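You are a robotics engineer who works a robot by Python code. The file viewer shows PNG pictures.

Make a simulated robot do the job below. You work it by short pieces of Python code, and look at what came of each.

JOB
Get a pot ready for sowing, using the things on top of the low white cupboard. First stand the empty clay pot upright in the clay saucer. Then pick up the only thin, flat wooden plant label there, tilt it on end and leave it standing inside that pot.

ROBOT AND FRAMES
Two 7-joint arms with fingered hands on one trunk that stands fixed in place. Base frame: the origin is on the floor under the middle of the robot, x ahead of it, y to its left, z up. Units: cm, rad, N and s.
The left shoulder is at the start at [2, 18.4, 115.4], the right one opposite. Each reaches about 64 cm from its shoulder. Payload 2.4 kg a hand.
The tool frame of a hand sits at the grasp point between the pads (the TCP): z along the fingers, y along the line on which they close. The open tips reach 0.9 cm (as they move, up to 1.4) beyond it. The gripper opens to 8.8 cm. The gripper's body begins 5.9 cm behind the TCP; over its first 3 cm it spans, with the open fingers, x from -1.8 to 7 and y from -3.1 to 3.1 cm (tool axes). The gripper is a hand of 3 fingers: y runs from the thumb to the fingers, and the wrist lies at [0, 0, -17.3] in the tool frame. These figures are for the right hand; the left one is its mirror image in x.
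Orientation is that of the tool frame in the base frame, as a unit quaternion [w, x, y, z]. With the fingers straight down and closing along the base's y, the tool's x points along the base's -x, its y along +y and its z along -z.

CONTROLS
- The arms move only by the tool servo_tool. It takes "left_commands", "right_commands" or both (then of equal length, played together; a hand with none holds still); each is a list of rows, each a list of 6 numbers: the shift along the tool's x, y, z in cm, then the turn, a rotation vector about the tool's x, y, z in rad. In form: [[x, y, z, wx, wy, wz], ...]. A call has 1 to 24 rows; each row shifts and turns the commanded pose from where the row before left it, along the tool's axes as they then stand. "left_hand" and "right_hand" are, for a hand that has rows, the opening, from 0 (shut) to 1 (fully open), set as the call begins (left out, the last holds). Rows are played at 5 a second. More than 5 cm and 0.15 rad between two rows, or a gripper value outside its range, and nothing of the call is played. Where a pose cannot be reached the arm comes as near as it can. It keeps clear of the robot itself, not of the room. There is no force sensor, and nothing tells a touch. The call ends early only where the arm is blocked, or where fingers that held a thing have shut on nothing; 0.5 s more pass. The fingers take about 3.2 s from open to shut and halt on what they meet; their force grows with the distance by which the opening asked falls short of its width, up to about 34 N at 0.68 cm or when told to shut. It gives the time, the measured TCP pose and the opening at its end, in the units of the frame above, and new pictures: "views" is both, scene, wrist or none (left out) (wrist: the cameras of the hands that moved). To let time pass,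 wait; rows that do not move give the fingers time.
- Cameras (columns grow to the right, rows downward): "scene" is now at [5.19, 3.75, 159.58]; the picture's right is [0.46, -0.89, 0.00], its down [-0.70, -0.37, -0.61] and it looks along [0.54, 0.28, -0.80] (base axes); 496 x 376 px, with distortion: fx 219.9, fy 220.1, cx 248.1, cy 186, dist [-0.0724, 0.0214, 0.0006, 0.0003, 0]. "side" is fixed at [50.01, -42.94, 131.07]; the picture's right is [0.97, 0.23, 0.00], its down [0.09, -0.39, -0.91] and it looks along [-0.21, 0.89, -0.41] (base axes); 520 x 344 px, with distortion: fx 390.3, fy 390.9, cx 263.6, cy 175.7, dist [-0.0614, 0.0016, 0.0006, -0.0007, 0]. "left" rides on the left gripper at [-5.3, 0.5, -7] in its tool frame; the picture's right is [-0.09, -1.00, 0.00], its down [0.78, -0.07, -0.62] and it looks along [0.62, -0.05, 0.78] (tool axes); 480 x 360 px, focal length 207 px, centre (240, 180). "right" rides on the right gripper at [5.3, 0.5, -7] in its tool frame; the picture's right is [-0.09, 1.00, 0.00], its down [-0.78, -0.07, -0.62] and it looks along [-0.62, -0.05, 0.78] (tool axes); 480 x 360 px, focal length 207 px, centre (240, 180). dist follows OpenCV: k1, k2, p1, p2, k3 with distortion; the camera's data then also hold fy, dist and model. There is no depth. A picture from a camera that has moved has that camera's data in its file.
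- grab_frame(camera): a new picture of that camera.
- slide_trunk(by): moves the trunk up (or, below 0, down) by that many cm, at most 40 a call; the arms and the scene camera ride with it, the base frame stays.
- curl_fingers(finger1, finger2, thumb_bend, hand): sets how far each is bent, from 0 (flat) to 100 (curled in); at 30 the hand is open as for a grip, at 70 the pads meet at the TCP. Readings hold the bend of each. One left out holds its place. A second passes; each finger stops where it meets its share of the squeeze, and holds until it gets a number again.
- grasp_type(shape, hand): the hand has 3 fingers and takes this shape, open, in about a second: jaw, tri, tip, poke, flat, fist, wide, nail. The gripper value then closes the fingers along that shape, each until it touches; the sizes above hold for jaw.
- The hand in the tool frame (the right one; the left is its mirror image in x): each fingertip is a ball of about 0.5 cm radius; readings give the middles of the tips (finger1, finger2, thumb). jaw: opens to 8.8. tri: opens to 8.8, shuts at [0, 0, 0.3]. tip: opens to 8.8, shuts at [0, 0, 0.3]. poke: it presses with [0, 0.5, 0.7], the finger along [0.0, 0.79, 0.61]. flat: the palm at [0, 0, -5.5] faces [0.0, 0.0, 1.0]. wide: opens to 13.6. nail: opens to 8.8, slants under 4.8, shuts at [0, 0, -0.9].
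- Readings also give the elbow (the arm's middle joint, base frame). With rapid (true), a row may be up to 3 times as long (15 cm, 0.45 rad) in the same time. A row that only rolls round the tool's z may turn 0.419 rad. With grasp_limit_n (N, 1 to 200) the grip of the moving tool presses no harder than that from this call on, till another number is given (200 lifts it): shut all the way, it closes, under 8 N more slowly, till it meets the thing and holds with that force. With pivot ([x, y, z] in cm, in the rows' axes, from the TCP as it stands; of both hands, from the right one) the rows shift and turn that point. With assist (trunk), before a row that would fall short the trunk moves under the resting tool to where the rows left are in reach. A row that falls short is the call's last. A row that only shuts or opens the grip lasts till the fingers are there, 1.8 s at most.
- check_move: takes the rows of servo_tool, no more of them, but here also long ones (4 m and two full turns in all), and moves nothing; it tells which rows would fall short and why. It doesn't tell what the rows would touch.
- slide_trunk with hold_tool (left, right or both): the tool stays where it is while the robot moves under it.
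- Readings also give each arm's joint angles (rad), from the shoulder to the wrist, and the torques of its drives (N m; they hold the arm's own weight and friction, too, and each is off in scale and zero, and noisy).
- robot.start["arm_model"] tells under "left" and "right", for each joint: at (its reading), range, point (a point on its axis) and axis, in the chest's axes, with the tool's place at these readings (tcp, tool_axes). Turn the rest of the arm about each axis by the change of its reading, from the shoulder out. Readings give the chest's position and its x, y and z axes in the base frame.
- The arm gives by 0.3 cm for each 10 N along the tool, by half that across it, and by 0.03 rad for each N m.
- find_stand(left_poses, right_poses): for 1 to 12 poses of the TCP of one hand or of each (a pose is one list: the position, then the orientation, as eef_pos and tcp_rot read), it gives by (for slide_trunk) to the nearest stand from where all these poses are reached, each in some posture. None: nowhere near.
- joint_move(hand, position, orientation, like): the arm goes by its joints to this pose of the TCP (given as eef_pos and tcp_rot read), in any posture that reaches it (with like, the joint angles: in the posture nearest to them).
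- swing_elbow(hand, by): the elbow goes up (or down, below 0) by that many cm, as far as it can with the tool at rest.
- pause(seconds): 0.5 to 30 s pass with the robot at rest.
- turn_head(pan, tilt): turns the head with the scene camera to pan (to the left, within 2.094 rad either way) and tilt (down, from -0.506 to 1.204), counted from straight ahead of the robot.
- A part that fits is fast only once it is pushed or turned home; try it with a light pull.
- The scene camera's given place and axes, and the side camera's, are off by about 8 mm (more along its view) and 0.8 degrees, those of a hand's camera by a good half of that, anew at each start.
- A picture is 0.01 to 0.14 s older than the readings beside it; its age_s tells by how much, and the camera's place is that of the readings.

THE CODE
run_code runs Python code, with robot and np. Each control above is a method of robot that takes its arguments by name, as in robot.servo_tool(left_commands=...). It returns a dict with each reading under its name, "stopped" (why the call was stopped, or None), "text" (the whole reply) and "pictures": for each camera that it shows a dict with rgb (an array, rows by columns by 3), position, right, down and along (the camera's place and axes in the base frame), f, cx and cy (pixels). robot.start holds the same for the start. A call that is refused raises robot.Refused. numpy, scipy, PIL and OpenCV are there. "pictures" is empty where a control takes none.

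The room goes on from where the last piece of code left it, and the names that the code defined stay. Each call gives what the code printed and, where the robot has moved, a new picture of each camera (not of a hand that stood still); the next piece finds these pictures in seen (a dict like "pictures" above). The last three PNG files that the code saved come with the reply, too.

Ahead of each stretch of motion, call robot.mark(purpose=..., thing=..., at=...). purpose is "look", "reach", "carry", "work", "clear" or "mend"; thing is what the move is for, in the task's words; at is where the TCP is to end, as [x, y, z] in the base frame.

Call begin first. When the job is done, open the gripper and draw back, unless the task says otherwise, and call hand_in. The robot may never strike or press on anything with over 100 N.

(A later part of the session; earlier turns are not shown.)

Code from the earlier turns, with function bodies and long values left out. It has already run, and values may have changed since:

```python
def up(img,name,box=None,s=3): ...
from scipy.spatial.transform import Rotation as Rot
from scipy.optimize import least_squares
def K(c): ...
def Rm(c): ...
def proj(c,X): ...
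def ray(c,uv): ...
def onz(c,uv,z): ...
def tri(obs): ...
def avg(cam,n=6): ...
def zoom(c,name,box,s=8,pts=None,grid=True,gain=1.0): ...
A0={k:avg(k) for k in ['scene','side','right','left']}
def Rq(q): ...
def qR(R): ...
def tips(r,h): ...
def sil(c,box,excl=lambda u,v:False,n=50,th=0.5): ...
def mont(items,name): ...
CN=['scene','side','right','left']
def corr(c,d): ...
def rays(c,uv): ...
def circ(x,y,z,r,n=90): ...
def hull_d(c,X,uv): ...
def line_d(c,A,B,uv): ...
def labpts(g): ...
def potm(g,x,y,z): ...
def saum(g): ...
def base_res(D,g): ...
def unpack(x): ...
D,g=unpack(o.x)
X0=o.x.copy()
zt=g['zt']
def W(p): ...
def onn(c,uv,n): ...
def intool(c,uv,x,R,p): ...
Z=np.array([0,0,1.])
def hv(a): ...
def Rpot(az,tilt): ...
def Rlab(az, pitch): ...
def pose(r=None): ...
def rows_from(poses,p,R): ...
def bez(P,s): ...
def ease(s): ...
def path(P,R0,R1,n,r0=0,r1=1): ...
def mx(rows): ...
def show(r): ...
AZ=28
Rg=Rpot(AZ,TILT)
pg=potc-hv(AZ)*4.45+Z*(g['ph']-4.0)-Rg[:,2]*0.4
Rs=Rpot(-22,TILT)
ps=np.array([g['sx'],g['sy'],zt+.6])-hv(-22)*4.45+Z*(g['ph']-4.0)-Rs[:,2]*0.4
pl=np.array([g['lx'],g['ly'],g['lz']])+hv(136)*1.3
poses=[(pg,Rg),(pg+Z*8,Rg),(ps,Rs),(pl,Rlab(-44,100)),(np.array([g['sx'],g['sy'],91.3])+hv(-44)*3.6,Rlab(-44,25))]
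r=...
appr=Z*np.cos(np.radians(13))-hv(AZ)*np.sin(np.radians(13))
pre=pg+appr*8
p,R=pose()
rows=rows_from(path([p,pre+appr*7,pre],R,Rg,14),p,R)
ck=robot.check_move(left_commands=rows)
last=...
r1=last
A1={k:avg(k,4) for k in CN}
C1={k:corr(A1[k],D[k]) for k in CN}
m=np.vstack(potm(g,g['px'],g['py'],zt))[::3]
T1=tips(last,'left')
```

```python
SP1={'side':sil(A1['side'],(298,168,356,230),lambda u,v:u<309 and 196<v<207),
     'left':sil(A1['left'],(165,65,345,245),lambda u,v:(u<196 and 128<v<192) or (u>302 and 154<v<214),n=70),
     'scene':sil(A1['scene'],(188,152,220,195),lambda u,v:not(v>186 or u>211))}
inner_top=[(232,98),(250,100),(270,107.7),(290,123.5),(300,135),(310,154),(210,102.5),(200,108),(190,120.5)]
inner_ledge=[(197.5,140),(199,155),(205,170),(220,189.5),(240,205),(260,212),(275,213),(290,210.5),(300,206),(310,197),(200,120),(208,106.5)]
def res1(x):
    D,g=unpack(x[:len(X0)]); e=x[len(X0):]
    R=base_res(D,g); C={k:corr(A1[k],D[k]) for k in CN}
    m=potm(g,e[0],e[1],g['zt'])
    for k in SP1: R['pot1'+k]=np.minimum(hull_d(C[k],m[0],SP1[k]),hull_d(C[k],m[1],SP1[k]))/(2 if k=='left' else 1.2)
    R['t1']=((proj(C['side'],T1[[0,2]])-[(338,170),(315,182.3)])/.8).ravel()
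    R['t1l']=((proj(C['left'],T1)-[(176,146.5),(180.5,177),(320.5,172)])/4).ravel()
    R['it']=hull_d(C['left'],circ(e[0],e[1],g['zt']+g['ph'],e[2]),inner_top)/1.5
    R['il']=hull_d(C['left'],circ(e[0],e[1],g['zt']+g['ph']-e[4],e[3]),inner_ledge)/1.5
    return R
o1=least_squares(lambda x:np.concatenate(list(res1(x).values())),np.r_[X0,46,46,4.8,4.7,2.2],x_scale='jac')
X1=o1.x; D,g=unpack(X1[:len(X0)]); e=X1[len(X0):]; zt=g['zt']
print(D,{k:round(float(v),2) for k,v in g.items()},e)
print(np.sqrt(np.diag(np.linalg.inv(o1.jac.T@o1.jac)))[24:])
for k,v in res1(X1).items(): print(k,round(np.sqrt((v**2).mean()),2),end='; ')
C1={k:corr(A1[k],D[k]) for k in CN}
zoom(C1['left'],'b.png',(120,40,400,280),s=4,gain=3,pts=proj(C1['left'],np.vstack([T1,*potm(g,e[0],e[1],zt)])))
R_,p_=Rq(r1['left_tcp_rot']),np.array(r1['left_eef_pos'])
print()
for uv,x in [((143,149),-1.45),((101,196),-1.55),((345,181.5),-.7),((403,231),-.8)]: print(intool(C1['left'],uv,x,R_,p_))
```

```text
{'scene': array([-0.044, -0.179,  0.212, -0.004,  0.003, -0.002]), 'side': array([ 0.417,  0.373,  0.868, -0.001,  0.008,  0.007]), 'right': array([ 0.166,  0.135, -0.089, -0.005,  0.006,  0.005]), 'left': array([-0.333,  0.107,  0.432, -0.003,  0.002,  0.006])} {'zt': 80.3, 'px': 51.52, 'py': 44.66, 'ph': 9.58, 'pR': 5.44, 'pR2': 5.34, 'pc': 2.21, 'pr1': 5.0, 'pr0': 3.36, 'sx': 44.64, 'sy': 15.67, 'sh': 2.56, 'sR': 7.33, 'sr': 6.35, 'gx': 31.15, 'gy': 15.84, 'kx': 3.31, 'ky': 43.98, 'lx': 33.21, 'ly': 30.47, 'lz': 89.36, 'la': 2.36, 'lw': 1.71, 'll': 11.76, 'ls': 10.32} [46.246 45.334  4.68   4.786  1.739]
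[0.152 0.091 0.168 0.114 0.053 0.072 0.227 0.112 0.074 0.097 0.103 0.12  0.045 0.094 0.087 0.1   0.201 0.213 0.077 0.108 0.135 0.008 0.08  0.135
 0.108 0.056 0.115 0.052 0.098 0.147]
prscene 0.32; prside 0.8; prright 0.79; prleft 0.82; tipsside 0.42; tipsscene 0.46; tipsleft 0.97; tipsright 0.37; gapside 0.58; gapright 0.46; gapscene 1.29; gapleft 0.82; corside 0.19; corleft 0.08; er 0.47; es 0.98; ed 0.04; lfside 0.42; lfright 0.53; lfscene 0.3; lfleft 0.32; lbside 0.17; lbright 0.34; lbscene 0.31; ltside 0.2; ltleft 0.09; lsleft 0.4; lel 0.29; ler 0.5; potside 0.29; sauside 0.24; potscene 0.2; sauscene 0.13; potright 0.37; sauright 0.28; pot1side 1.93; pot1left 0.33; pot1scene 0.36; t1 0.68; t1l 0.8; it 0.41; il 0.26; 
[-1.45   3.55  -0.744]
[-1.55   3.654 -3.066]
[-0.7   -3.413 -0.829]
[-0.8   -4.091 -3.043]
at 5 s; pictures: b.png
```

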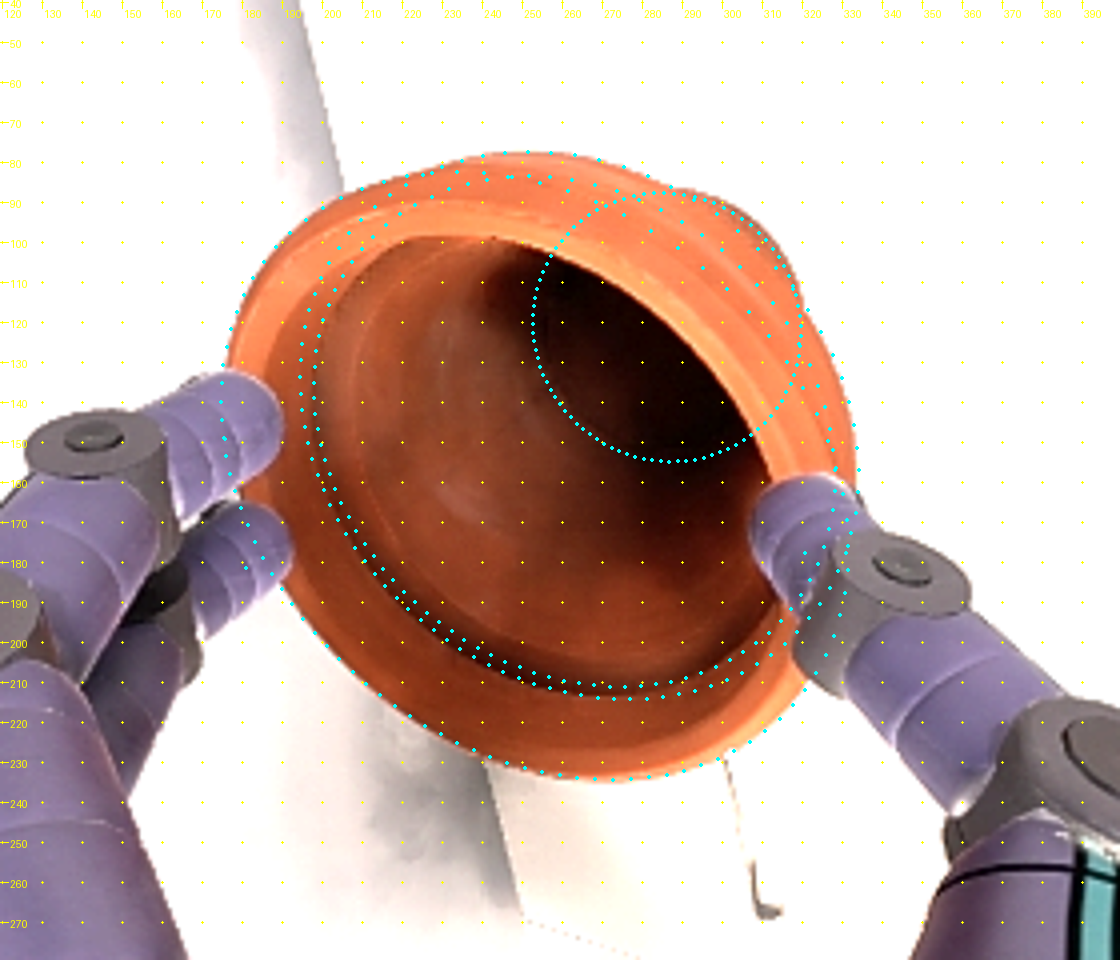

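```python
rr=res1(X1)['pot1side']; print(np.round(rr,1))
SP1['side']=SP1['side'][np.abs(rr)<1.6]
o1=least_squares(lambda x:np.concatenate(list(res1(x).values())),X1,x_scale='jac')
X1=o1.x; D,g=unpack(X1[:len(X0)]); e=X1[len(X0):]; zt=g['zt']
print(D,{k:round(float(v),2) for k,v in g.items()},e)
for k,v in res1(X1).items(): print(k,round(np.sqrt((v**2).mean()),2),end='; ')
C1={k:corr(A1[k],D[k]) for k in CN}; C={k:corr(A0[k],D[k]) for k in CN}
# saucer floor
fl={'side':[(271.3,290),(274,281),(280,275.7),(290,272),(300,271.2),(310,272.3),(320,276),(330,283.5),(335.5,292)],'right':[(267.5,144),(271,155),(280,162.5),(290,164.3),(300,162.5),(310,157),(317,148),(319,138)]}
o=least_squares(lambda x:np.concatenate([hull_d(C[k],circ(g['sx'],g['sy'],x[0],x[1]),fl[k]) for k in fl]),[80.5,6]);print('\nsaucer floor',o.x,o.fun)
```

```text
[ 1.2  1.3  1.  -1.7 -4.6 -7.2 -7.3 -4.6 -1.4  0.8  0.9  0.5  0.4  0.3 -0.5  0.3  0.1  0.2 -0.2 -0.4 -0.6 -0.5 -0.7 -0.6 -0.8 -0.7 -0.4 -0.5 -0.6
 -0.5 -0.5 -0.5 -0.7 -0.9 -0.6 -0.5 -0.5 -0.2  0.1  0.3  0.5  0.7  0.8  1.2  1.1  1.1]
{'scene': array([-0.165, -0.211,  0.186, -0.005,  0.006, -0.002]), 'side': array([ 0.379,  0.203,  0.83 , -0.004,  0.008,  0.007]), 'right': array([ 0.157,  0.123, -0.126, -0.006,  0.004,  0.006]), 'left': array([-0.337,  0.157,  0.364, -0.003,  0.002,  0.007])} {'zt': 80.24, 'px': 51.55, 'py': 44.45, 'ph': 9.74, 'pR': 5.44, 'pR2': 5.33, 'pc': 2.29, 'pr1': 5.04, 'pr0': 3.34, 'sx': 44.68, 'sy': 15.57, 'sh': 2.59, 'sR': 7.33, 'sr': 6.32, 'gx': 31.18, 'gy': 15.77, 'kx': 3.32, 'ky': 43.98, 'lx': 33.26, 'ly': 30.43, 'lz': 89.29, 'la': 2.36, 'lw': 1.71, 'll': 11.82, 'ls': 10.38} [46.219 45.313  4.69   4.79   1.781]
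prscene 0.42; prside 0.77; prright 0.76; prleft 0.86; tipsside 0.41; tipsscene 0.5; tipsleft 1.01; tipsright 0.3; gapside 0.58; gapright 0.43; gapscene 1.29; gapleft 0.72; corside 0.26; corleft 0.13; er 0.41; es 0.98; ed 0.07; lfside 0.39; lfright 0.62; lfscene 0.29; lfleft 0.39; lbside 0.15; lbright 0.32; lbscene 0.29; ltside 0.04; ltleft 0.08; lsleft 0.39; lel 0.3; ler 0.43; potside 0.2; sauside 0.22; potscene 0.18; sauscene 0.13; potright 0.39; sauright 0.26; pot1side 0.44; pot1left 0.31; pot1scene 0.24; t1 0.58; t1l 0.64; it 0.39; il 0.26; 
saucer floor [81.089  5.881] [ 0.476  1.146  1.037  0.548  0.06  -0.125 -0.488 -0.504  0.896  0.078  0.139  0.606  0.471  0.185 -0.197 -1.323 -3.045]
at 5 s; pictures: none, as the robot has not moved
```

```python
from matplotlib.path import Path as MP
```

```text
Traceback (most recent call last):
  File "code14", line 2, in <module>
    from matplotlib.path import Path as MP
ModuleNotFoundError: No module named 'matplotlib'
at 5 s; pictures: none, as the robot has not moved
```

```python
def segd(P,a,b):
    a=np.array(a,float);b=np.array(b,float);t=np.clip((P-a)@(b-a)/((b-a)@(b-a)),0,1); return np.linalg.norm(P-a-t[:,None]*(b-a),axis=1)
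def potd(X,c):
    P=np.c_[np.linalg.norm(X[:,:2]-c[:2],axis=1),X[:,2]-c[2]]
    return np.minimum(segd(P,(5.06,9.5),(5.0,7.8))-.42,segd(P,(4.85,7.6),(3.15,.2))-.25)
def chain(x,J,rad):
    o=[]
    for i in range(len(J)-1):
        for s in np.linspace(0,1,6): o.append([x,*(np.array(J[i])*(1-s)+np.array(J[i+1])*s),rad[i]*(1-s)+rad[i+1]*s])
    return o
rad=[.55,.62,.7,.85]
Hs=np.array(chain(-.8,[(2.85,.39),(3.55,-.75),(3.65,-3.07),(1.9,-6)],rad)+chain(.8,[(2.85,.39),(3.55,-.75),(3.65,-3.07),(1.9,-6)],rad)+chain(0,[(-3.1,.25),(-3.6,-.85),(-3.9,-3.05),(-1.9,-6)],rad)+[[x,y,-6,.5] for x in(-1.3,0,1.3) for y in (-1,0,1)])
AZ=31;TILT=25
Rg=Rpot(AZ,TILT); potc=np.array([e[0],e[1],zt])
pg=potc-hv(AZ)*4.45+Z*(g['ph']-4.0)-Rg[:,2]*0.4
appr=Z*np.cos(np.radians(13))-hv(AZ)*np.sin(np.radians(13))
p,R=pose()
pp=path([p,pg+appr*8.5,pg+appr*7,pg],R,Rg,11)
for q,Q in pp: print(q,round((potd(q+Hs[:,:3]@Q.T,potc)-Hs[:,3]).min(),2))
rows=rows_from(pp,p,R); print(mx(rows)); print(robot.check_move(left_commands=rows)['text'])
```

```text
[45.262 41.813 93.884] 1.66
[44.283 41.849 93.98 ] 1.97
[43.269 41.9   93.977] 2.34
[42.403 41.969 93.777] 2.63
[41.796 42.061 93.299] 2.7
[41.485 42.18  92.495] 2.53
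[41.438 42.327 91.376] 2.24
[41.583 42.494 90.02 ] 1.54
[41.827 42.668 88.58 ] 1.55
[42.077 42.824 87.272] 1.57
[42.26  42.934 86.346] 0.92
(np.float64(1.4708558296257705), np.float64(0.007331562357942315))
every row is in reach
left fingertips at the last pose, as now bent (base frame): [[45.1, 43.7, 87.2], [44.3, 45.1, 87.2], [40.1, 41.6, 84.8]]
at 5 s; pictures: scene, side
```

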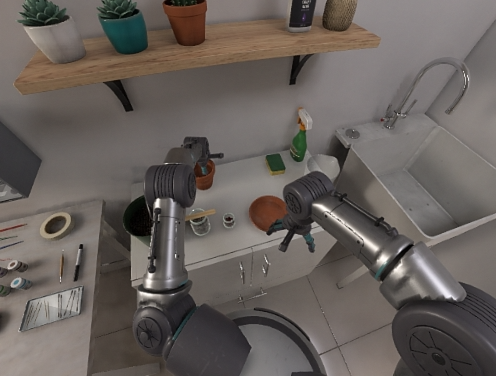

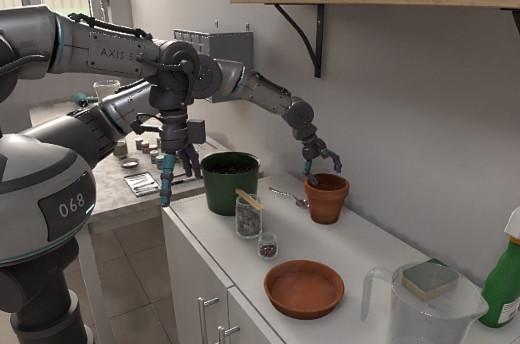

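```python
robot.mark(purpose='reach',thing='empty clay pot',at=[float(v) for v in pg])
last=robot.servo_tool(left_commands=rows); show(last); print(pg,np.array(qR(Rg)))
def cams(ks=CN,n=3):
    A={k:avg(k,n) for k in ks}; return A,{k:corr(A[k],D[k]) for k in ks}
A2,C2=cams(['left','side'])
m=np.vstack(potm(g,*potc))
zoom(C2['side'],'a.png',(260,120,380,240),s=7,gain=1.4,pts=proj(C2['side'],np.vstack([m[::3],tips(last,'left')])))
zoom(C2['left'],'b.png',(0,0,480,360),s=2,gain=2,pts=proj(C2['left'],np.vstack([m,tips(last,'left')])),grid=False)
```

```text
stopped None
time_s 7.3
left_eef_pos [42.4, 42.92, 86.33]
left_tcp_rot [0.109, 0.481, 0.849, 0.19]
left_width 4.86
left_bend [48.0, 48.0, 48.0]
left_fingertips [[-0.85, 2.84, 0.37], [0.78, 2.81, 0.41], [0.0, -3.1, 0.25]]
left_joint angles [2.112, 0.499, -0.248, 1.269, -0.058, -0.328, 0.03]
left_joint torques [9.95, -2.64, 0.56, -1.21, 0.02, 0.15, 0.0]
left_elbow [21.03, 30.41, 115.99]
chest position [0.14, -0.08, 107.37]
[42.26  42.934 86.346] [0.107 0.481 0.85  0.188]
at 7 s; pictures: scene, left, side, a.png, b.png
```

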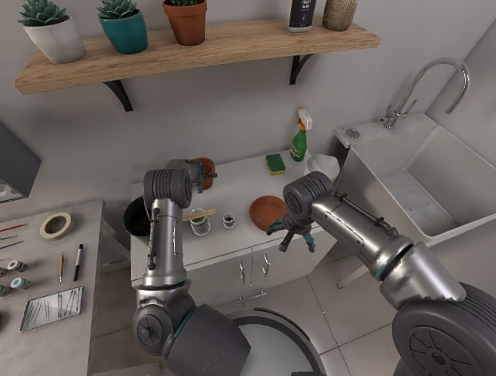

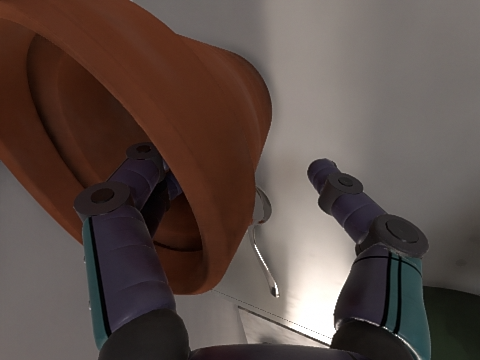

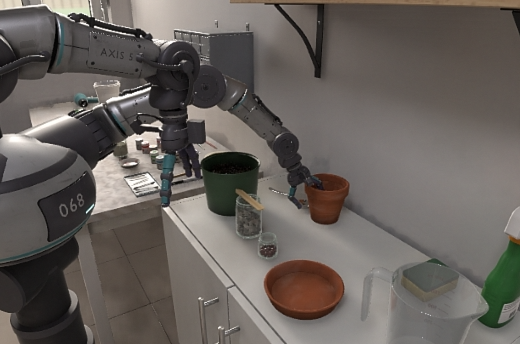

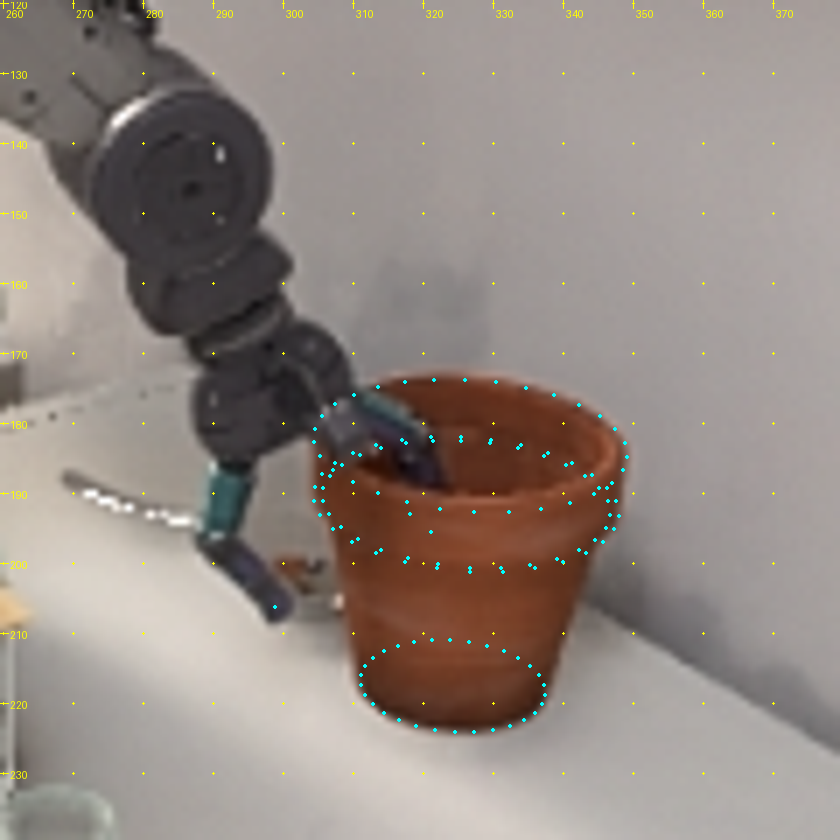

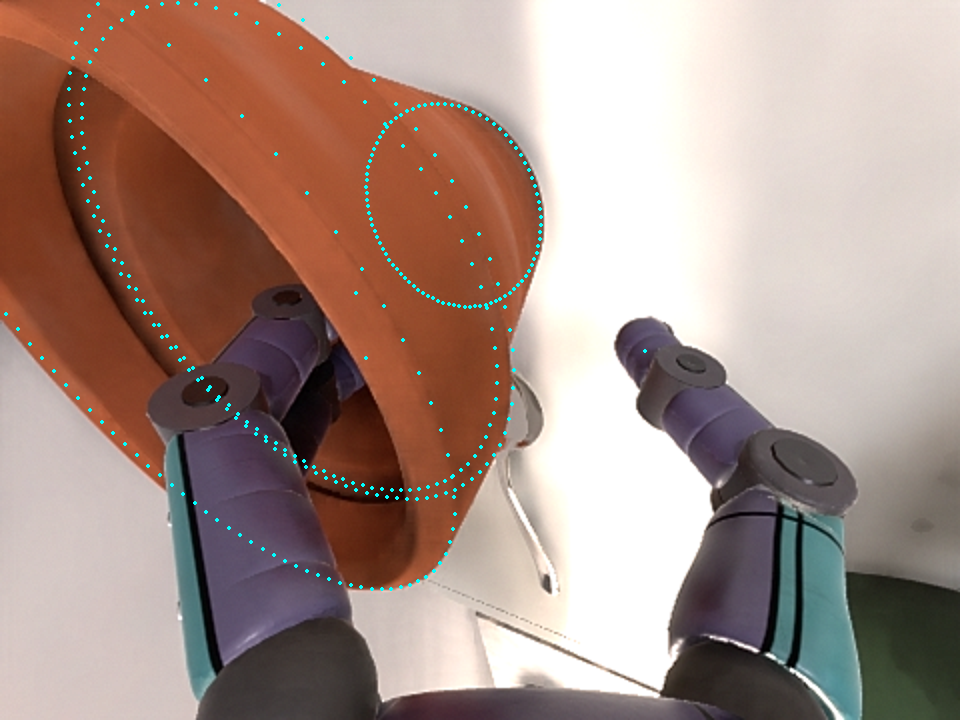

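```python
last=robot.servo_tool(left_commands=[[0]*6],left_hand=0.0); show(last)
A3,C3=cams(['left','side'])
zoom(C3['side'],'a.png',(260,120,380,240),s=7,gain=1.4,pts=proj(C3['side'],np.vstack([m[::3],tips(last,'left')])))
zoom(C3['left'],'b.png',(0,0,480,360),s=2,gain=2,pts=proj(C3['left'],np.vstack([m,tips(last,'left')])),grid=False)
```

```text
stopped None
time_s 10.4
left_eef_pos [42.39, 42.87, 86.38]
left_tcp_rot [0.109, 0.481, 0.849, 0.19]
left_width 0.57
left_bend [66.0, 66.0, 71.0]
left_fingertips [[-0.77, 1.02, 0.35], [0.8, 0.91, 0.22], [0.03, -0.2, 0.06]]
left_joint angles [2.115, 0.496, -0.251, 1.274, -0.056, -0.328, 0.033]
left_joint torques [11.37, -4.07, 0.64, -1.74, 0.03, 0.22, 0.04]
left_elbow [21.25, 30.18, 115.76]
chest position [0.16, -0.06, 107.37]
at 10 s; pictures: scene, left, side, a.png, b.png
```

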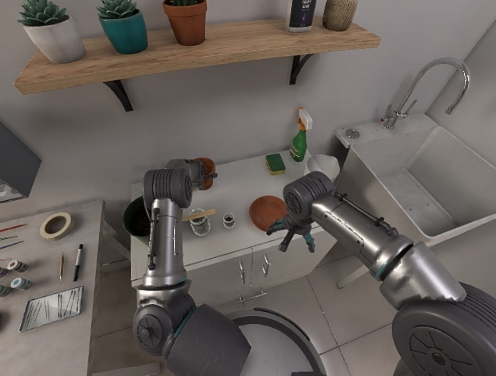

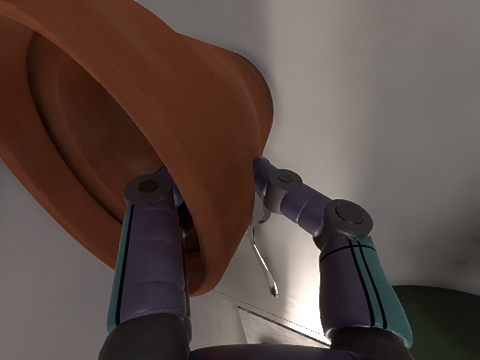

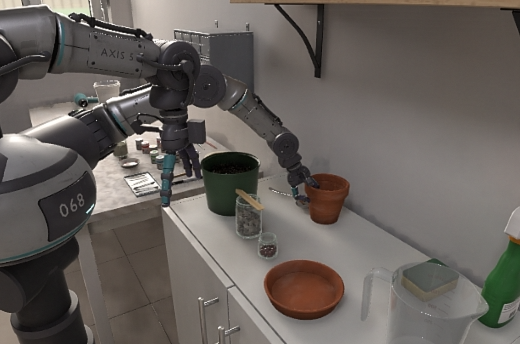

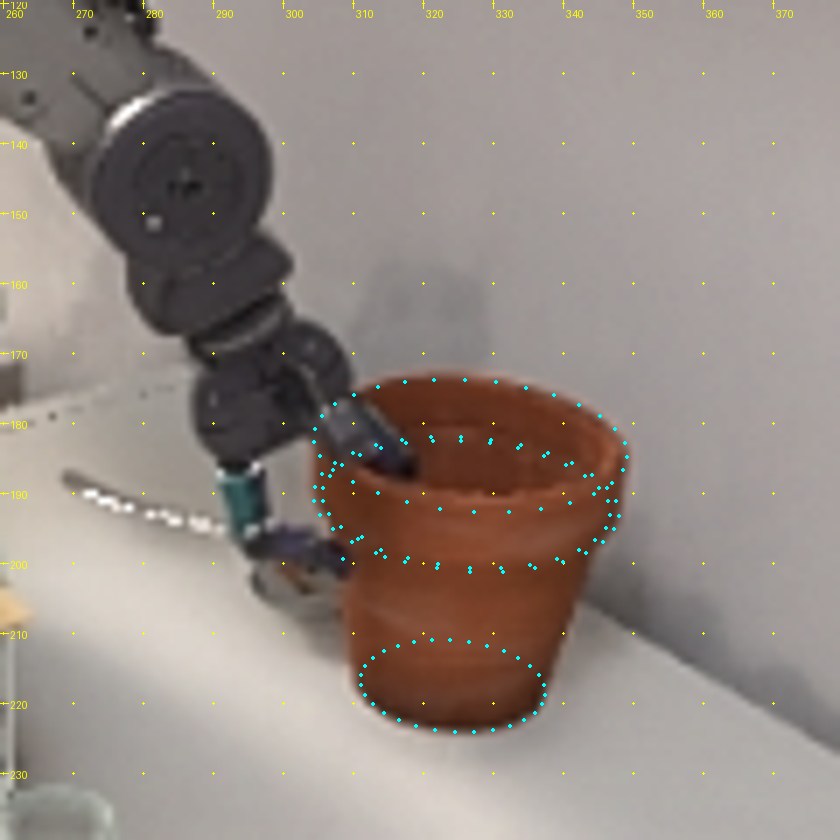

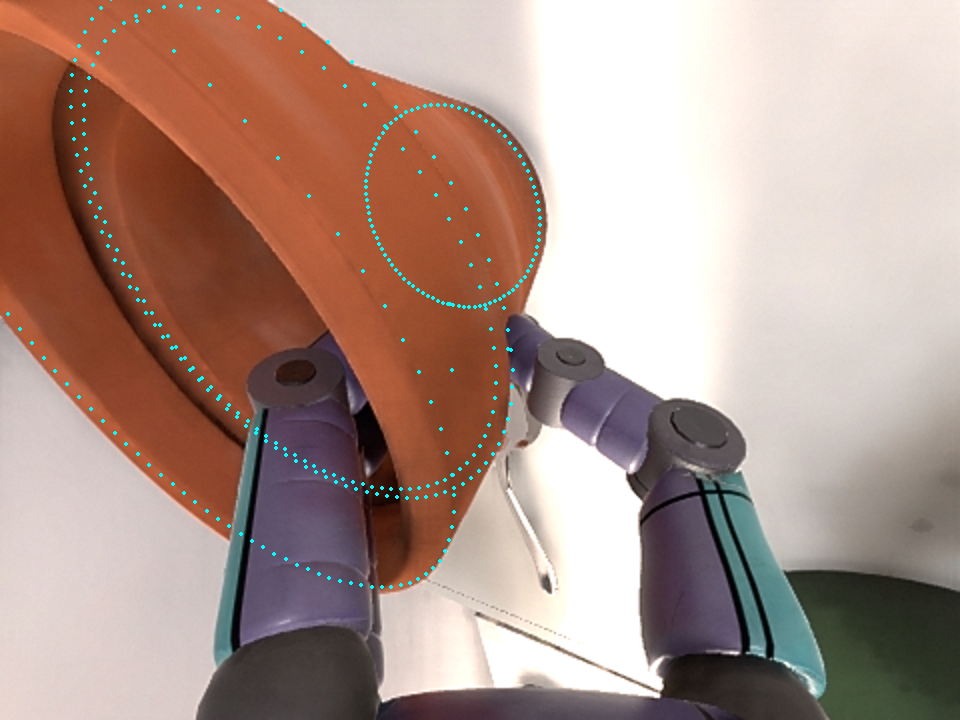

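```python
r3=last
p3,R3=pose()
pot_t=(potc-p3)@R3; up_t=Z@R3
AZS=-20
Rs=Rpot(AZS,TILT); sau=np.array([g['sx'],g['sy'],80.9]); ps=sau-Rs@pot_t
robot.mark(purpose='carry',thing='empty clay pot',at=[float(v) for v in ps])
cp,cR=pg.copy(),Rg.copy()   # commanded pose
def go(P,R1,n,r0=0,r1=1,**kw):
    global cp,cR,last
    pp=path([cp]+list(P),cR,R1,n,r0,r1); rows=rows_from(pp,cp,cR)
    ck=robot.check_move(left_commands=rows)
    if 'every row is in reach' not in ck['text']: print(ck['text']); return False
    last=robot.servo_tool(left_commands=rows,**kw); cp,cR=pp[-1]; show(last)
    p,R=pose(); print('err',p-cp,Rot.from_matrix(R@cR.T).as_rotvec(),mx(rows)); return last['stopped'] is None
go([cp+Z*3,cp+Z*5+np.array([.3,-.8,0])],Rg,6)
A4,C4=cams(['left','side'])
p,R=pose(); m4=(m-p3)@R3@R.T+p
zoom(C4['side'],'a.png',(260,110,380,240),s=7,gain=1.4,pts=proj(C4['side'],m4[::3]))
zoom(C4['left'],'b.png',(0,0,480,360),s=2,gain=2,pts=proj(C4['left'],m4),grid=False)
```

```text
stopped None
time_s 12.6
left_eef_pos [42.51, 42.16, 91.28]
left_tcp_rot [0.106, 0.481, 0.85, 0.186]
left_width 0.59
left_bend [66.0, 66.0, 70.0]
left_fingertips [[-0.76, 0.97, 0.32], [0.83, 0.92, 0.39], [0.01, -0.26, -0.01]]
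left_joint angles [2.264, 0.436, -0.309, 1.314, -0.059, -0.442, 0.052]
left_joint torques [13.22, -4.34, 0.71, -2.82, 0.01, 1.03, 0.02]
left_elbow [19.87, 29.45, 119.31]
chest position [0.18, -0.04, 107.37]
err [-0.05   0.026 -0.066] [-0.004  0.003 -0.   ] (np.float64(1.1294510704701324), np.float64(6.431636200754571e-17))
at 13 s; pictures: scene, left, side, a.png, b.png
```

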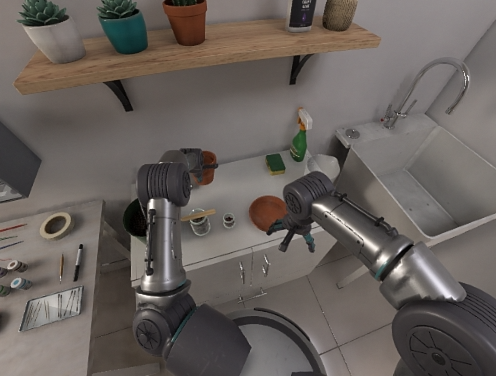

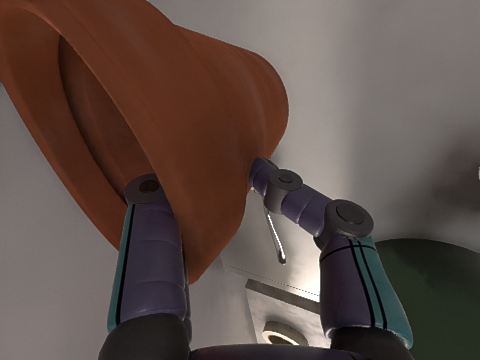

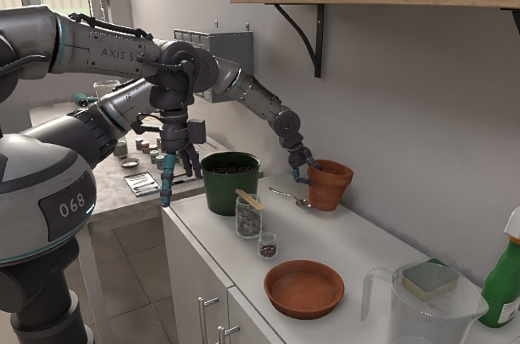

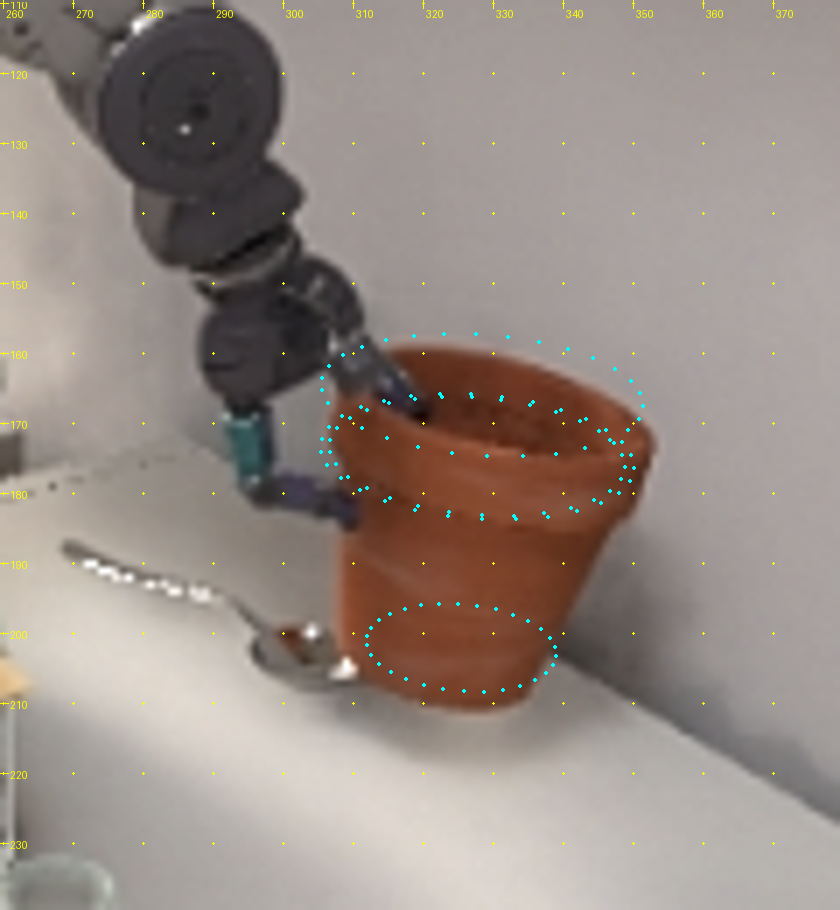

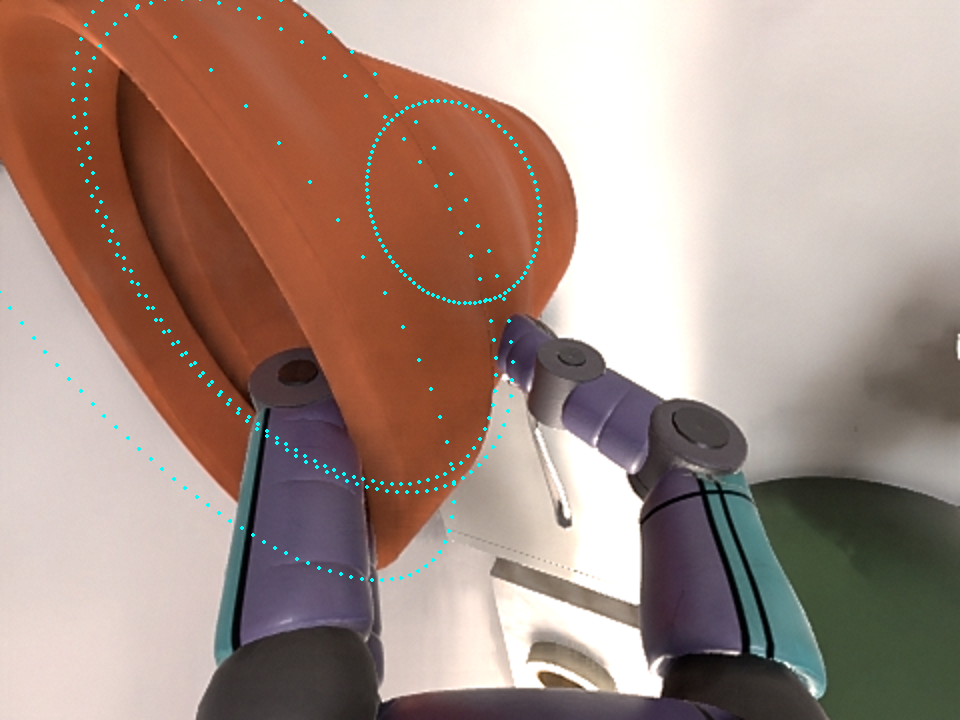

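```python
def potpose(c,tl):
    Q=Rot.from_rotvec([tl[0],tl[1],0]).as_matrix(); return [a@Q.T+c for a in potm(g,0,0,0)],Q[:,2]
def fitpot(Cs,SPs,c0,t0=(0,0)):
    def f(x):
        mm,_=potpose(x[:3],x[3:])
        return np.concatenate([np.minimum(hull_d(Cs[k],mm[0],SPs[k]),hull_d(Cs[k],mm[1],SPs[k]))/(3 if k=='left' else .7) for k in SPs])
    o=least_squares(f,np.r_[c0,t0],loss='soft_l1',x_scale=[1,1,1,.1,.1])
    o=least_squares(f,o.x,loss='cauchy',x_scale=[1,1,1,.1,.1])
    return o.x[:3],potpose(o.x[:3],o.x[3:])[1],np.median(np.abs(o.fun)),np.vstack(potpose(o.x[:3],o.x[3:])[0])
exl=lambda u,v:u<3 or v<3 or (112<u<195 and v>165) or (u>244 and 152<v<195)
f3=fitpot(C3,{'left':sil(A3['left'],(0,0,320,330),exl,120),'side':sil(A3['side'],(298,168,356,230),lambda u,v:u<320 and v<207)},potc); print(f3[:3])
f4=fitpot(C4,{'left':sil(A4['left'],(0,0,320,330),exl,120),'side':sil(A4['side'],(298,150,360,220),lambda u,v:(u<322 and v<187) or (u<312 and v>198))},potc+Z*4,hv(121)*.17); print(f4[:3],np.degrees(np.arccos(f4[1][2])))
zoom(C4['left'],'b.png',(0,0,480,360),s=2,gain=2,pts=proj(C4['left'],f4[3]),grid=False)
p,R=pose(); pot_t=(f4[0]-p)@R; up_t=f4[1]@R; print(pot_t,up_t)
def level(R):
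    u=R@up_t; ax=np.cross(u,Z); return Rot.from_rotvec(ax/np.linalg.norm(ax)*np.arccos(u[2])).as_matrix()@R
Rs=level(Rpot(AZS,TILT)); ps=sau-Rs@pot_t; print(ps,Rs)
hov=ps+Z*3.2
pp=path([cp,cp+[2,-5,3],hov+[2.5,6,4.5],hov],cR,Rs,14)
for q,Q in pp:
    b=q+Q@pot_t; print(q,'base',b,'wrist',q-17.3*Q[:,2],'cam',q+Q@[-6,.5,-7])
print(robot.check_move(left_commands=rows_from(pp,cp,cR))['text'])
```

```text
(array([46.039, 45.092, 80.498]), array([0.02 , 0.013, 1.   ]), np.float64(0.23257549277011927))
Traceback (most recent call last):
  File "code19", line 13, in <module>
    f4=fitpot(C4,{'left':sil(A4['left'],(0,0,320,330),exl,120),'side':sil(A4['side'],(298,150,360,220),lambda u,v:(u<322 and v<187) or (u<312 and v>198))},potc+Z*4,hv(121)*.17); print(f4[:3],np.degrees(np.arccos(f4[1][2])))
  File "code19", line 8, in fitpot
    o=least_squares(f,np.r_[c0,t0],loss='soft_l1',x_scale=[1,1,1,.1,.1])
ValueError: Inconsistent shapes between `x_scale` and `x0`.
at 13 s; pictures: none, as the robot has not moved
```

```python
f4=fitpot(C4,{'left':sil(A4['left'],(0,0,320,330),exl,120),'side':sil(A4['side'],(298,150,360,220),lambda u,v:(u<322 and v<187) or (u<312 and v>198))},potc+Z*4,hv(121)[:2]*.17); print(f4[:3],np.degrees(np.arccos(f4[1][2])))
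zoom(C4['left'],'b.png',(0,0,480,360),s=2,gain=2,pts=proj(C4['left'],f4[3]),grid=False)
p,R=pose(); 
u4=f4[1]-(f3[1]-Z); u4/=np.linalg.norm(u4)
pot_t=(f4[0]+(potc-f3[0])-p)@R; up_t=u4@R; print(pot_t,up_t)
def level(R):
    u=R@up_t; ax=np.cross(u,Z); return Rot.from_rotvec(ax/np.linalg.norm(ax)*np.arccos(u[2])).as_matrix()@R
Rs=level(Rpot(AZS,TILT)); ps=sau-Rs@pot_t; print(ps,Rs)
hov=ps+Z*3.2
pp=path([cp,cp+[2,-5,3],hov+[2.5,6,4.5],hov],cR,Rs,14)
for q,Q in pp:
    b=q+Q@pot_t; print(q,'base',b,'wrist',q-17.3*Q[:,2],'cam',q+Q@[-6,.5,-7])
print(robot.check_move(left_commands=rows_from(pp,cp,cR))['text']); print(tips(last,'right'))
```

```text
(array([45.325, 43.885, 84.838]), array([0.152, 0.091, 0.984]), np.float64(0.4175290675428987)) 10.219246127494134
[0.136 0.441 7.575] [-0.003  0.553 -0.833]
[40.354 17.017 86.968] [[ 0.342  0.783  0.519]
 [ 0.94  -0.284 -0.191]
 [-0.003  0.553 -0.833]]
[42.753 41.585 91.646] base [45.864 43.465 84.984] wrist [ 36.291  38.008 107.29 ] cam [43.464 35.124 98.204]
[42.995 40.652 92.059] base [46.242 42.391 85.423] wrist [ 36.251  37.368 107.648] cam [43.357 34.162 98.616]
[43.224 39.288 92.519] base [46.634 40.838 85.918] wrist [ 36.142  36.395 108.035] cam [43.14  32.785 99.073]
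[43.385 37.475 92.959] base [46.972 38.791 86.401] wrist [ 35.937  35.065 108.387] cam [42.778 30.989 99.502]
[43.438 35.247 93.315] base [47.2   36.29  86.807] wrist [ 35.624  33.402 108.639] cam [42.253 28.823 99.84 ]
[43.358 32.694 93.532] base [47.285 33.432 87.079] wrist [ 35.205  31.48  108.742] cam [ 41.564  26.383 100.028]
[43.144 29.95  93.569] base [47.212 30.361 87.175] wrist [ 34.698  29.414 108.658] cam [ 40.735  23.808 100.028]
[42.811 27.181 93.407] base [46.991 27.254 87.074] wrist [ 34.13   27.343 108.371] cam [39.803 21.258 99.82 ]
[42.387 24.551 93.049] base [46.648 24.288 86.775] wrist [ 33.537  25.408 107.89 ] cam [38.818 18.887 99.409]
[41.911 22.205 92.525] base [46.223 21.623 86.307] wrist [ 32.957  23.725 107.25 ] cam [37.839 16.826 98.829]
[41.427 20.249 91.891] base [45.763 19.376 85.724] wrist [ 32.423  22.371 106.51 ] cam [36.922 15.158 98.138]
[40.98  18.734 91.223] base [45.32  17.613 85.099] wrist [ 31.967  21.37  105.753] cam [36.121 13.912 97.419]
[40.61  17.666 90.616] base [44.943 16.349 84.526] wrist [ 31.611  20.705 105.076] cam [35.487 13.068 96.77 ]
[40.354 17.017 90.168] base [44.677 15.571 84.1  ] wrist [ 31.376  20.326 104.581] cam [35.06  12.576 96.292]
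every row is in reach
left fingertips at the last pose, as now bent (base frame): [[41.1, 16.0, 90.3], [41.6, 17.5, 90.3], [40.2, 17.2, 90.0]]
[[ 26.531   9.519 105.909]
 [ 28.051   9.512 105.872]
 [ 27.211  -0.38  105.97 ]]
at 13 s; pictures: scene, side, b.png
```

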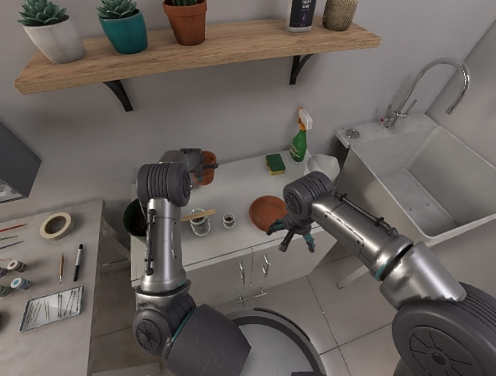

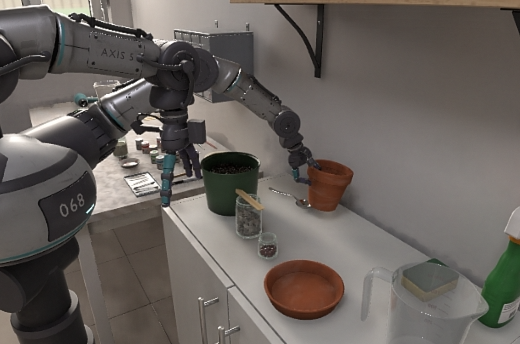

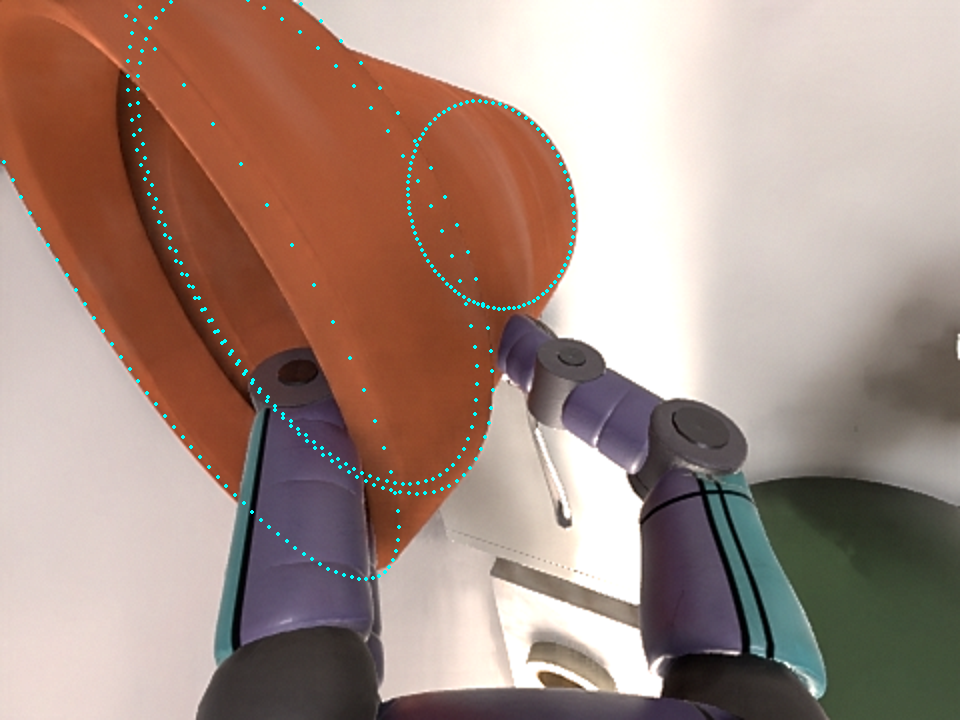

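```python
go([cp+[2,-5,3],hov+[2.5,6,4.5],hov],Rs,14)
A5,C5=cams()
p,R=pose()
m5=np.vstack(potm(g,*(p+R@pot_t)))
zoom(C5['side'],'a.png',(220,170,380,330),s=6,gain=1.4,pts=proj(C5['side'],np.vstack([m5[::3],saum(g)[::3]])))
f5=fitpot(C5,{'left':sil(A5['left'],(0,0,320,330),lambda u,v:exl(u,v) or (u>165 and v<195),120)},p+R@pot_t); print(f5[:3])
print(np.abs(A5['left']['rgb'][:,:120].astype(float)-A4['left']['rgb'][:,:120]).mean())
zoom(C5['left'],'b.png',(0,0,480,360),s=2,gain=2,pts=np.vstack([proj(C4['left'],f4[3]),proj(C5['left'],circ(g['sx'],g['sy'],zt+g['sh'],g['sR']))]),grid=False)
```

```text
stopped None
time_s 15.7
left_eef_pos [40.38, 17.07, 90.09]
left_tcp_rot [0.237, 0.783, 0.55, 0.165]
left_width 0.5
left_bend [66.0, 67.0, 70.0]
left_fingertips [[-0.76, 0.97, 0.32], [0.83, 0.92, 0.39], [0.05, -0.4, 0.14]]
left_joint angles [2.41, 0.239, 0.096, 1.988, -0.264, 0.106, -0.234]
left_joint torques [13.07, -0.45, 2.3, -1.9, -0.08, 1.27, 0.0]
left_elbow [19.41, 23.77, 122.9]
chest position [0.18, -0.08, 107.37]
err [ 0.026  0.053 -0.078] [ 0.    -0.     0.002] (np.float64(2.7945888572856994), np.float64(0.08492091472915177))
(array([44.312, 15.732, 84.025]), array([ 0.028, -0.024,  0.999]), np.float64(0.07705329028517482))
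15.031882716049383
at 16 s; pictures: scene, left, side, a.png, b.png
```

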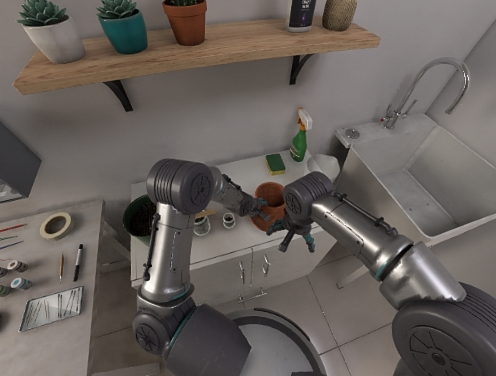

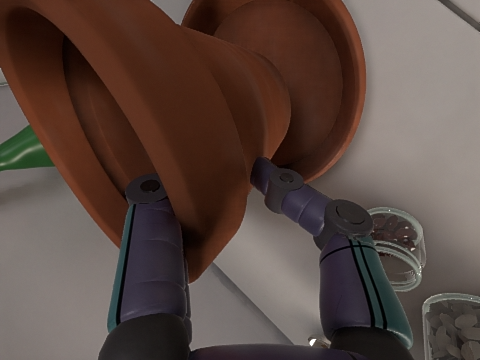

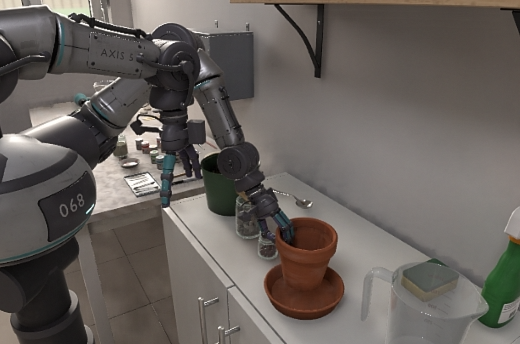

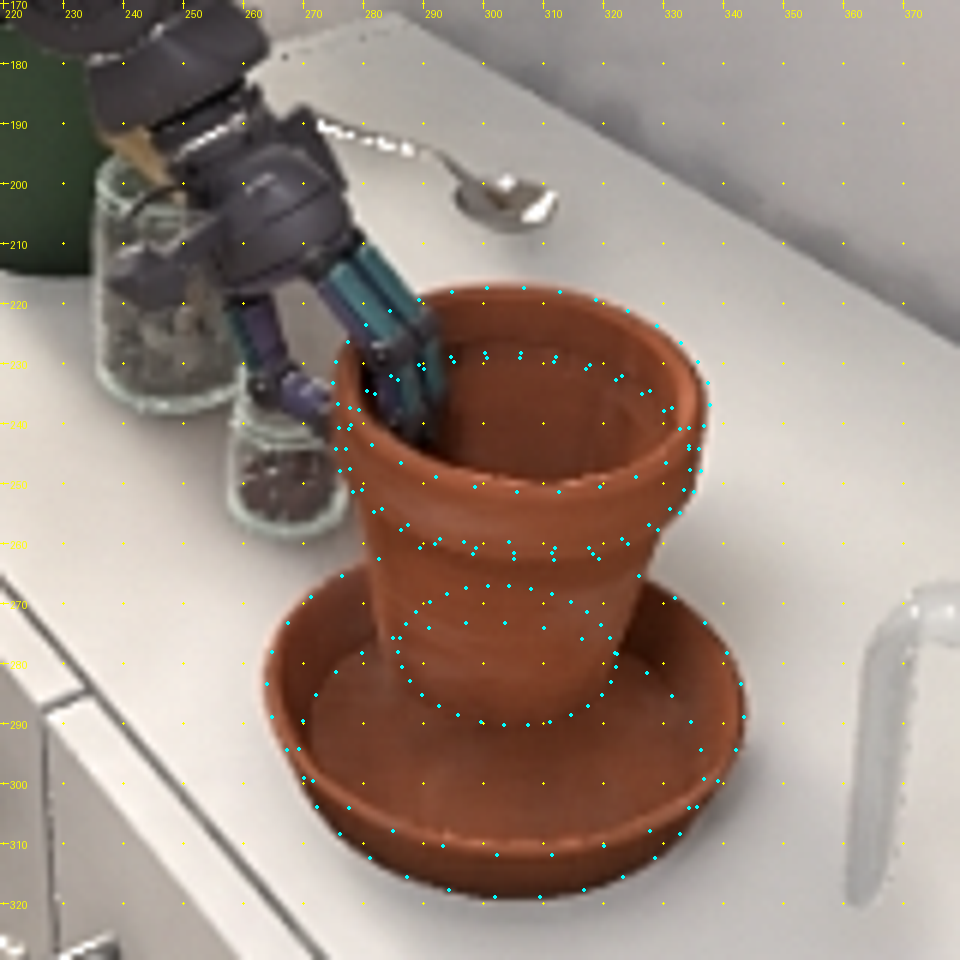

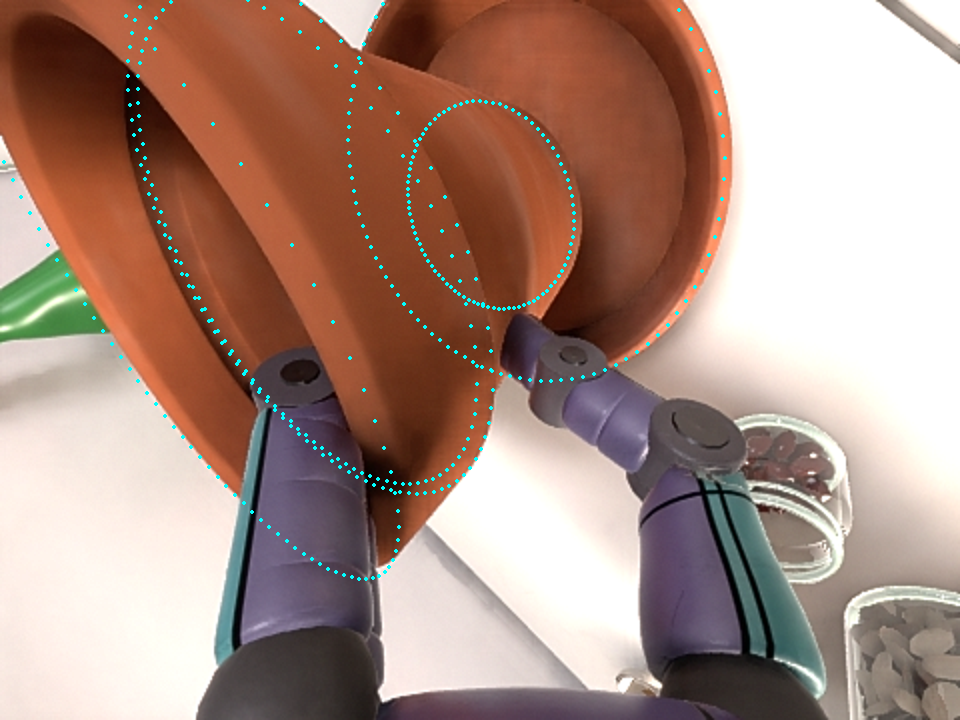

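```python
fl2=[(342.5,80),(338.5,52),(330,31),(300,3),(250,3),(215,36),(338,115),(320,148)]
o=least_squares(lambda x:np.r_[hull_d(C['side'],circ(g['sx'],g['sy'],x[0],x[1]),fl['side']),hull_d(C5['left'],circ(g['sx'],g['sy'],x[0],x[1]),fl2)/2],[80.5,6]);print('saucer floor',o.x,o.fun)
tgt=ps+[.1,-.05,0.05]
go([tgt],Rs,7)
A6,C6=cams(['left','side'])
p,R=pose()
zoom(C6['side'],'a.png',(220,170,380,330),s=6,gain=1.4)
zoom(C6['left'],'b.png',(0,0,480,360),s=2,gain=2,pts=np.vstack([proj(C5['left'],f5[3])]),grid=False)
```

```text
saucer floor [80.817  6.077] [-0.466  0.938  1.188  0.951  0.537  0.343 -0.139 -0.524  0.174 -0.328  0.24   0.839  0.489 -1.616 -1.856 -0.184  0.583]
stopped None
time_s 17.6
left_eef_pos [40.39, 17.02, 87.02]
left_tcp_rot [0.239, 0.783, 0.55, 0.168]
left_width 0.5
left_bend [66.0, 67.0, 71.0]
left_fingertips [[-0.76, 0.97, 0.32], [0.84, 0.9, 0.29], [0.05, -0.4, 0.14]]
left_joint angles [2.295, 0.232, 0.098, 1.96, -0.269, 0.199, -0.241]
left_joint torques [11.07, -0.52, 2.39, -1.71, -0.15, 0.85, -0.02]
left_elbow [21.2, 23.57, 120.92]
chest position [0.15, -0.08, 107.37]
err [-0.064  0.053  0.002] [ 0.    -0.007  0.003] (np.float64(0.5936388753969966), np.float64(1.6266606707921664e-16))
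at 18 s; pictures: scene, left, side, a.png, b.png
```

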